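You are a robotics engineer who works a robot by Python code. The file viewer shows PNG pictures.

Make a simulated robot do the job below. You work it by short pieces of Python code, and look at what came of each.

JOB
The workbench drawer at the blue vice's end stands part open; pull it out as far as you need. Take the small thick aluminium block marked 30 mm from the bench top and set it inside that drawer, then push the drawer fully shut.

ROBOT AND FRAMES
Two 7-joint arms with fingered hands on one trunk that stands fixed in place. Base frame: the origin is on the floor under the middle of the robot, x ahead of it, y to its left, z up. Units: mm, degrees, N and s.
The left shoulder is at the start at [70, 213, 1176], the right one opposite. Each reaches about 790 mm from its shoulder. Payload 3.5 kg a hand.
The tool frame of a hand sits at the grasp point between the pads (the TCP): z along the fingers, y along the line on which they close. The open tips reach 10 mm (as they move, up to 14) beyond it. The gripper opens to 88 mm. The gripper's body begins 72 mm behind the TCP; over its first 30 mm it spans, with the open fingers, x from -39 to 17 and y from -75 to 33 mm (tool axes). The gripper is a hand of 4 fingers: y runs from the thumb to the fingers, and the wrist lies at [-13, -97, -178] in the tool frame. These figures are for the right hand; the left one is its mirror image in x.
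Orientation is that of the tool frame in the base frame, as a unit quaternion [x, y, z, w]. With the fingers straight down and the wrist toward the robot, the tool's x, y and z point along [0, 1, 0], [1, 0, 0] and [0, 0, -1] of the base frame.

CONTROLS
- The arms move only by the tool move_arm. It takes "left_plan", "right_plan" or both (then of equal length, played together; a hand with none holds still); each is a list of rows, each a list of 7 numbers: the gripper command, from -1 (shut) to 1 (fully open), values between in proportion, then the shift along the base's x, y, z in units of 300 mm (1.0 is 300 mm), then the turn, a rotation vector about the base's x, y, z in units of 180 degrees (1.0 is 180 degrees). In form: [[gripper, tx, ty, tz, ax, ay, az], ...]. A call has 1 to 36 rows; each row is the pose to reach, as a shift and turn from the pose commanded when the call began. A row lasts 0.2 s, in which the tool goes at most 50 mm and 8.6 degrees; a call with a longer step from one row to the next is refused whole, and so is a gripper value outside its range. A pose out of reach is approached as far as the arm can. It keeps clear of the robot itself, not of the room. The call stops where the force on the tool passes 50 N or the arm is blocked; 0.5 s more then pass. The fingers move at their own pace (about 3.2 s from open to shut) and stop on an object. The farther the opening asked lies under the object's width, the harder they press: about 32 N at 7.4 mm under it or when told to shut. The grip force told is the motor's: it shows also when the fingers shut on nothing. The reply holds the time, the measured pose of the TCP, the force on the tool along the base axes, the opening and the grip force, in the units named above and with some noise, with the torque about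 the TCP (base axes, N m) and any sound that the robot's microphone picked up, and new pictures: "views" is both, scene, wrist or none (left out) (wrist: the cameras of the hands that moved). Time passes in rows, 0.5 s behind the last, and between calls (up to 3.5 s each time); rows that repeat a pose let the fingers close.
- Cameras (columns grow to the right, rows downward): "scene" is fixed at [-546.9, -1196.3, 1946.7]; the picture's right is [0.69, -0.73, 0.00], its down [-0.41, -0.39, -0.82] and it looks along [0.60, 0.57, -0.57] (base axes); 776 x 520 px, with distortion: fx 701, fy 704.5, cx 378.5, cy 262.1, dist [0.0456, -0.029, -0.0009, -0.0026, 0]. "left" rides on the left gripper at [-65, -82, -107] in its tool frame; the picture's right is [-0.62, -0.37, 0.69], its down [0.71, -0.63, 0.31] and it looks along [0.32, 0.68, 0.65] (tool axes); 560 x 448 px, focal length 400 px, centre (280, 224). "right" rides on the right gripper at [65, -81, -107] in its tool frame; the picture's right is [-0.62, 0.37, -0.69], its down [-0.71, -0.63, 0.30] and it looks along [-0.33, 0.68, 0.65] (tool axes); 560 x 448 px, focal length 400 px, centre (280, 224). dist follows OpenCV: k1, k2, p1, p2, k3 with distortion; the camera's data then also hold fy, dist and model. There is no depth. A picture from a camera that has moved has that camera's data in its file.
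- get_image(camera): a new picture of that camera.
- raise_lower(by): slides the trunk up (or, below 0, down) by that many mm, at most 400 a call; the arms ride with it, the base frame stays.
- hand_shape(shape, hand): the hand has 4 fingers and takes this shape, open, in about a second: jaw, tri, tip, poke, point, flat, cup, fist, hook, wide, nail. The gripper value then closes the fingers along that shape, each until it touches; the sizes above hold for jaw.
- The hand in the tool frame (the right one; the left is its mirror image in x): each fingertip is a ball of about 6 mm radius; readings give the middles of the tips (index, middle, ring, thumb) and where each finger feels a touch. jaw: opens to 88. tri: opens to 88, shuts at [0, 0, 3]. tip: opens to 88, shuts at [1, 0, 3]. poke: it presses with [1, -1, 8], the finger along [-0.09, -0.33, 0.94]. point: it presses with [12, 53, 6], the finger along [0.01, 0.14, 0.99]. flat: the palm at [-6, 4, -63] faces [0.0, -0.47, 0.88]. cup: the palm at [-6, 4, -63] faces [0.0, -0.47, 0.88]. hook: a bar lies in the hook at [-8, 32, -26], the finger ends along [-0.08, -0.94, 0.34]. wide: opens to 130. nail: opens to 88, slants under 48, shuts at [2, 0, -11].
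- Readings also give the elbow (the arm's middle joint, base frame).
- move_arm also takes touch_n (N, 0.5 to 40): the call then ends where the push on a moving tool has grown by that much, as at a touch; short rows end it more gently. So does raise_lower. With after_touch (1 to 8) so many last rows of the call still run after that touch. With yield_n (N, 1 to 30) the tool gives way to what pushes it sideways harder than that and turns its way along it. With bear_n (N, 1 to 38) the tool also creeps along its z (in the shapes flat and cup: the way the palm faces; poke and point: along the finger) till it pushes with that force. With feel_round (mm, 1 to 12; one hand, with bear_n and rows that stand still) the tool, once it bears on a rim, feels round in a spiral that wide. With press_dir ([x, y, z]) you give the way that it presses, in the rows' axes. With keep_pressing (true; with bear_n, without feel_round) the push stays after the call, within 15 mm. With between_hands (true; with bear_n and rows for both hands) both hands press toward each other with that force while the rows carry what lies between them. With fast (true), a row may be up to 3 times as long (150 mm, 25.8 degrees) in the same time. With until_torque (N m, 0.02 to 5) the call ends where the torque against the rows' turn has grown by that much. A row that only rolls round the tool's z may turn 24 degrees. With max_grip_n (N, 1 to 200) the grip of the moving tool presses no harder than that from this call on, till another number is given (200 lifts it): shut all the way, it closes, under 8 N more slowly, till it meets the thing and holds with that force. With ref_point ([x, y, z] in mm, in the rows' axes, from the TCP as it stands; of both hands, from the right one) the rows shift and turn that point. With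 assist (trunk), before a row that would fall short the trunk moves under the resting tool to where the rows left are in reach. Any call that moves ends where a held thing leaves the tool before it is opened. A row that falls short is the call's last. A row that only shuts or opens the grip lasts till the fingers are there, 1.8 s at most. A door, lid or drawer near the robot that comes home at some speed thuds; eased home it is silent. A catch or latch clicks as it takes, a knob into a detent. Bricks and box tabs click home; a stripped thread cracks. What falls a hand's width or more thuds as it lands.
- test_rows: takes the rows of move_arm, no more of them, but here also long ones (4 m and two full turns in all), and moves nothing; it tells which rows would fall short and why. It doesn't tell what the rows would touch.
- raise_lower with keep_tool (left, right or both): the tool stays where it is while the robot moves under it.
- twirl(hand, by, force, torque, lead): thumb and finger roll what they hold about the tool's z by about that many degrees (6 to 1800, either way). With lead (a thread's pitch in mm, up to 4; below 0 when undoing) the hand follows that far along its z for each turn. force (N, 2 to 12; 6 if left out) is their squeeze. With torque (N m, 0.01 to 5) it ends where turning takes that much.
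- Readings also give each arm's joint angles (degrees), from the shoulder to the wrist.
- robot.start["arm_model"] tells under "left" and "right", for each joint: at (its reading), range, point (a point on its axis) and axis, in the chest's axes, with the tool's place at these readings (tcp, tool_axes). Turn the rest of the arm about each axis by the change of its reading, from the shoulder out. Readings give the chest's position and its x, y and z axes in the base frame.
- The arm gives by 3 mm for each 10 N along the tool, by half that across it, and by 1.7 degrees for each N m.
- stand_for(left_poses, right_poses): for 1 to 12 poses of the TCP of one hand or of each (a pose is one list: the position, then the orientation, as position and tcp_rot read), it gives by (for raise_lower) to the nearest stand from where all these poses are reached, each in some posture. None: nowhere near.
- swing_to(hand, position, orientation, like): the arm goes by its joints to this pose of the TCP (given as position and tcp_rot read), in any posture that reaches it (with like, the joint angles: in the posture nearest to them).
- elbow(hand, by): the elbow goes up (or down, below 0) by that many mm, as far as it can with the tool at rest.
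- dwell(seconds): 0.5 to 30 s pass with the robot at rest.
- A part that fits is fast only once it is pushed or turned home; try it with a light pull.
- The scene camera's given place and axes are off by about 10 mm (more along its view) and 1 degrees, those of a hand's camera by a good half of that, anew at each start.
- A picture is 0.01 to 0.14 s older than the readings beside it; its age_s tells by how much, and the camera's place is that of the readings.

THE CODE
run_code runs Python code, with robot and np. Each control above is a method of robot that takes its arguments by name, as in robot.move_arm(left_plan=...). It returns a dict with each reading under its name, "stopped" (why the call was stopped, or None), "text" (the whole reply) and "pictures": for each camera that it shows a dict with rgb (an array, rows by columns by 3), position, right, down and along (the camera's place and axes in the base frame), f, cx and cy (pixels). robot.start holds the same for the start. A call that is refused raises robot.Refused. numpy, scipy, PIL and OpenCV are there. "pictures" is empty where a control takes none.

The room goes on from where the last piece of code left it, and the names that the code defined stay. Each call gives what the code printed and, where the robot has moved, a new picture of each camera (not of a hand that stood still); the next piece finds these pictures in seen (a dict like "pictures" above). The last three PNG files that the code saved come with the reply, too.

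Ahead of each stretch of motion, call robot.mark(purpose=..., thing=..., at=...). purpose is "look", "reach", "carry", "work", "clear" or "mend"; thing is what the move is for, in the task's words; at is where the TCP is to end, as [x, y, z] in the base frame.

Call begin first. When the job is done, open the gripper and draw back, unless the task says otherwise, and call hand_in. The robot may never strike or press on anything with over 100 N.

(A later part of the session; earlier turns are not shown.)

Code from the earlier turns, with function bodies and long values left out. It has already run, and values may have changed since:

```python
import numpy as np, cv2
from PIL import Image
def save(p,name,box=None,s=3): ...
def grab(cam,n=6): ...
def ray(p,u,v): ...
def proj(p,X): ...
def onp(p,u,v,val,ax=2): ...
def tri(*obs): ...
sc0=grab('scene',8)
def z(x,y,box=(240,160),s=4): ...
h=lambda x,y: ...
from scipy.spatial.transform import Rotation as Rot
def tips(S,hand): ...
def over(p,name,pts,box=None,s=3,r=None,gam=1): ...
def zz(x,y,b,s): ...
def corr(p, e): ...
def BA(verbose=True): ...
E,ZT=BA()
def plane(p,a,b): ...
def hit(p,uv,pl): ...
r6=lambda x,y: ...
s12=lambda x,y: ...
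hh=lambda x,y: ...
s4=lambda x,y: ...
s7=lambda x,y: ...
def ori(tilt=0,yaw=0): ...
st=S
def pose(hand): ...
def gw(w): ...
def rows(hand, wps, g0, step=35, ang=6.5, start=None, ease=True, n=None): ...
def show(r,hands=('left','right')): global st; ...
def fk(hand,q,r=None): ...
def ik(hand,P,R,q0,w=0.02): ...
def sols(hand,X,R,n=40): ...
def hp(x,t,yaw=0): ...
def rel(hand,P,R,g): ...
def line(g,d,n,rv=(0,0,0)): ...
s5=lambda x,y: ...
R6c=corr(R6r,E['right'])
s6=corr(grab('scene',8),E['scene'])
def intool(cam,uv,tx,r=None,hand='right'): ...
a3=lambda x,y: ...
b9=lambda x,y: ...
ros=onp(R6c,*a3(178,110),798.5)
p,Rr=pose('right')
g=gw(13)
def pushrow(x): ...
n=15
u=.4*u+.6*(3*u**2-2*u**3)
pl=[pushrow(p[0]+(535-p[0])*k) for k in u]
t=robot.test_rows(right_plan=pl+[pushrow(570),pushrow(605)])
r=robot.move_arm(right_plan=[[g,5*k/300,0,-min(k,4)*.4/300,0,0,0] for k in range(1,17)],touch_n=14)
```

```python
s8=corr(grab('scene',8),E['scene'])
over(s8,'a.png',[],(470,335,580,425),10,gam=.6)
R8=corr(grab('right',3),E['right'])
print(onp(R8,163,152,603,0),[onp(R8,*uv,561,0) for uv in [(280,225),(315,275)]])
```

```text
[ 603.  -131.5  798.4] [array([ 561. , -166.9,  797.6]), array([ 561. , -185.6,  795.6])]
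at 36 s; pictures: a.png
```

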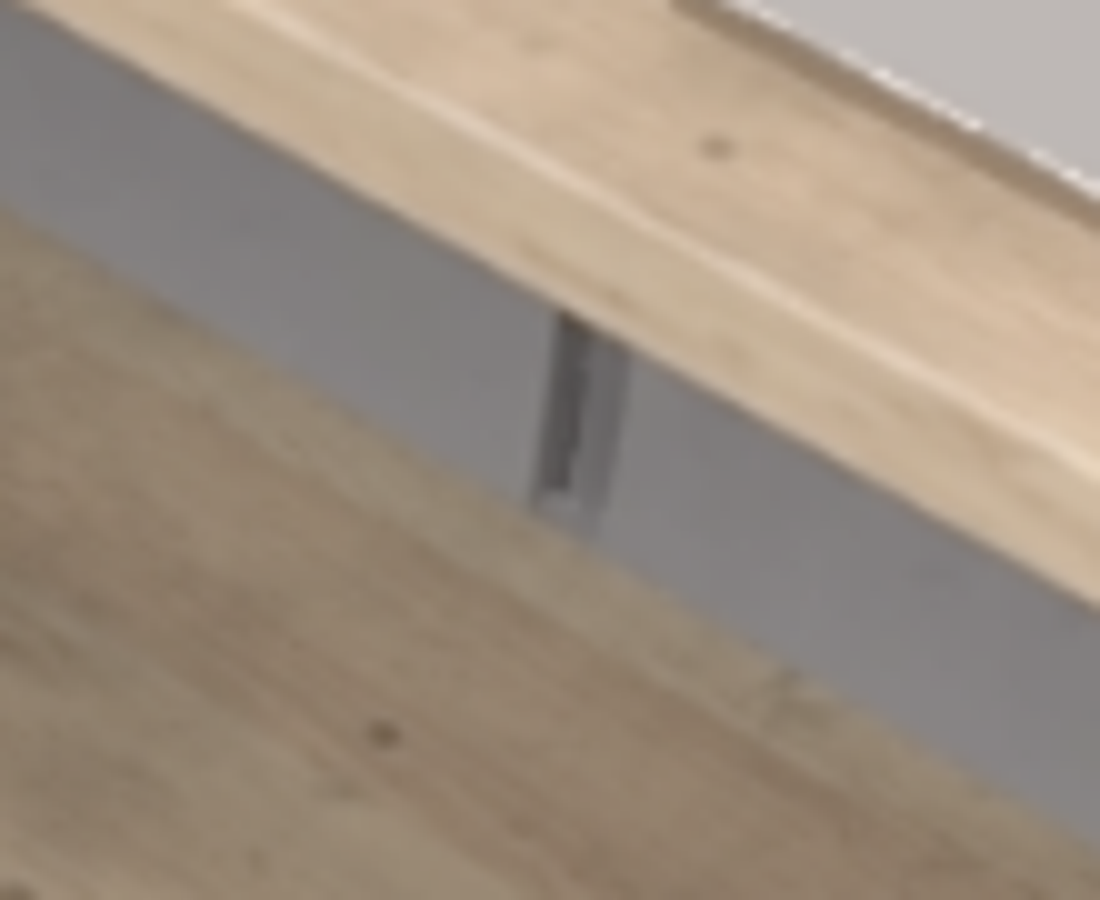

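```python
p,Rr=pose('right');g=gw(42)
a=[[g,dx/300,0,dz/300,0,0,0] for dx,dz in [(-5,.5),(-9,1.5),(-12,2.5),(-15,3.5),(-18,4.5),(-22,5.5),(-28,7),(-37,9),(-50,11),(-66,12)]]
a+=[[gg,dx/300,0,dz/300,0,tl/180,0] for gg,dx,dz,tl in [(.1,-84,13,4),(.2,-102,14,9),(.3,-118,15,14),(.45,-131,16,18),(.6,-140,16,21),(.7,-144,16,22)]]
t=robot.test_rows(right_plan=a);print(t['text'])
if t['text'].startswith('every'):
    robot.mark(purpose='clear',thing='workbench drawer',at=(p+[-142,0,16]).tolist())
    r=robot.move_arm(right_plan=a);show(r)
    s9=corr(grab('scene',8),E['scene']);over(s9,'a.png',[],(470,335,580,425),10,gam=.6)
    d=np.abs(s9['rgb']-sc0['rgb']).max(2);Image.fromarray(np.clip(d*5,0,255).astype(np.uint8)).resize((1164,780)).save('b.png')
```

```text
every row is in reach
right fingertips at the last pose, as now bent (base frame): [[460.0, -182.0, 805.0], [460.0, -197.0, 807.0], [460.0, -210.0, 809.0], [444.0, -187.0, 792.0]]
t 39.6 stopped None
left {'position': [468.5, -16.6, 974.2], 'tcp_rot': [0.706, 0.706, 0.04, 0.037], 'wrist_force': [-0.8, -0.3, 0.0], 'wrist_torque': [-0.02, -0.02, -0.03], 'grip_width': 50.3, 'finger_force': 0.1, 'shape': 'jaw', 'fingertips': [[-4.5, 31.1, 3.4], [9.5, 31.9, 3.0], [22.8, 31.8, -0.7], [0.4, -33.0, 1.6]], 'joint angles': [125.2, -3.2, 61.0, 114.0, 66.7, 18.7, 25.3], 'elbow': [317.3, 171.4, 1335.1]}
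right {'position': [451.1, -186.6, 801.3], 'tcp_rot': [0.657, 0.659, 0.262, 0.257], 'wrist_force': [0.7, 0.0, -0.9], 'wrist_torque': [-0.01, 0.0, -0.02], 'grip_width': 73.9, 'finger_force': 0.1, 'shape': 'jaw', 'fingertips': [[4.4, 42.9, 4.0], [-8.9, 43.0, 3.4], [-23.3, 43.2, 0.0], [-0.2, -44.3, 2.9]], 'joint angles': [88.3, -5.6, -4.6, 115.4, -15.2, 107.4, -9.0], 'elbow': [361.4, -186.7, 1141.0]}
{"right joints allow a turn about the tool's z of": [180.0, -10.0], 'trunk travel left (down, up)': [-740.0, 100.0], 'chest position': [3.4, -1.0, 1176.5]}
chest axes: [[1.0, 0.0, -0.0032], [0.0, 1.0, 0.0006], [0.0032, -0.0006, 1.0]]
at 40 s; pictures: scene, right, a.png, b.png
```

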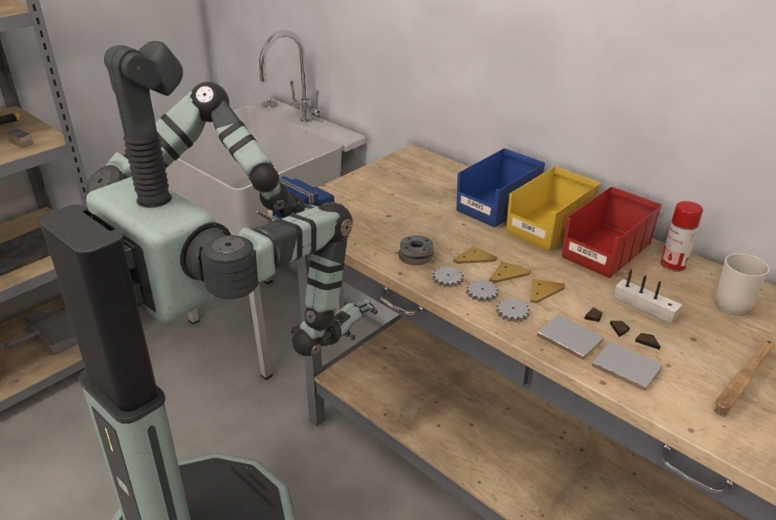

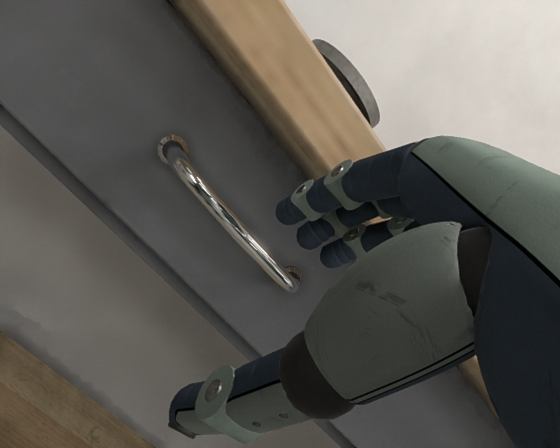

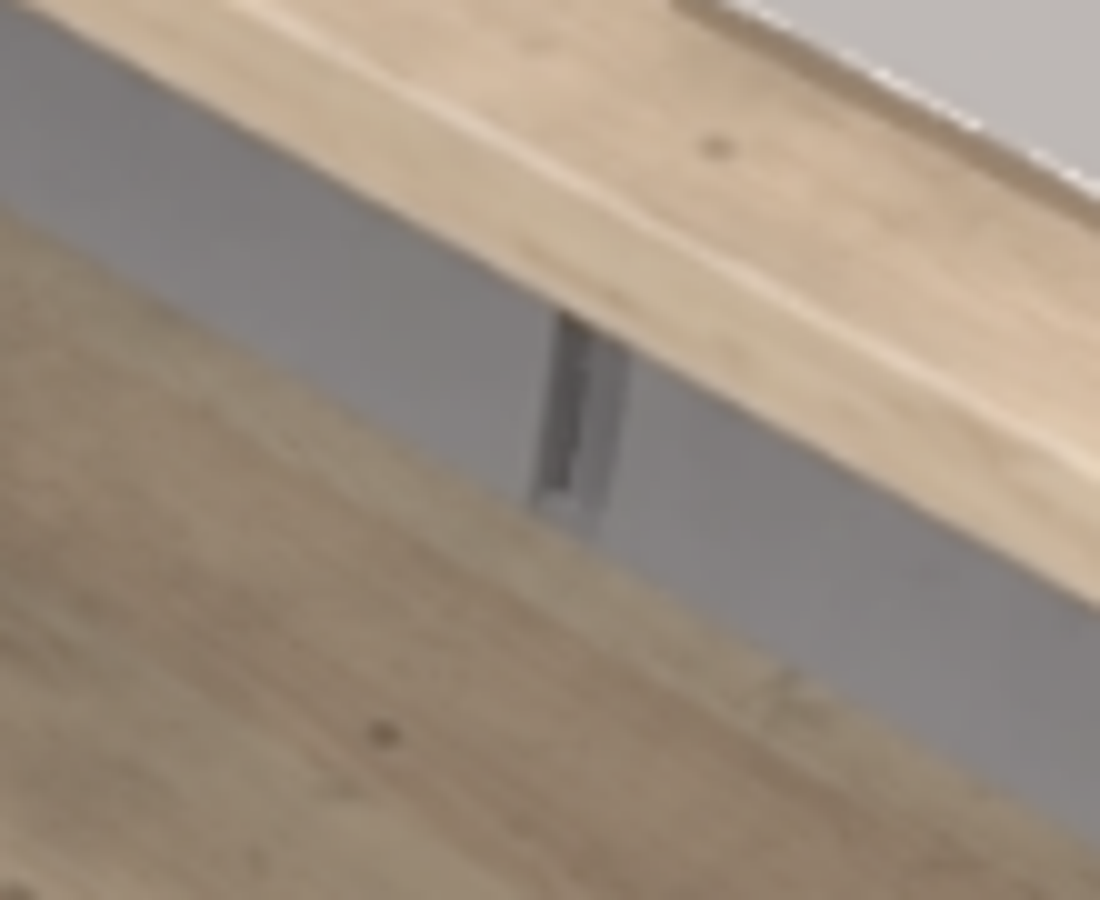

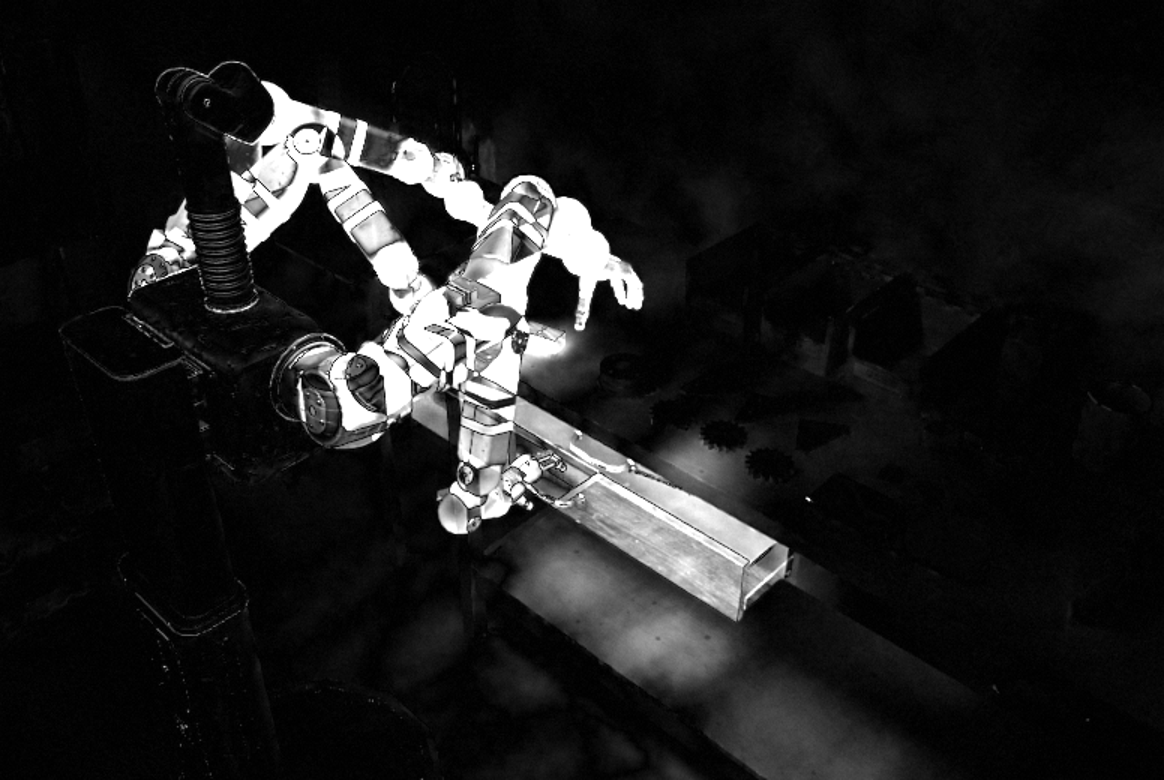

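Request:
hand_in()

```text
Handed in.
```

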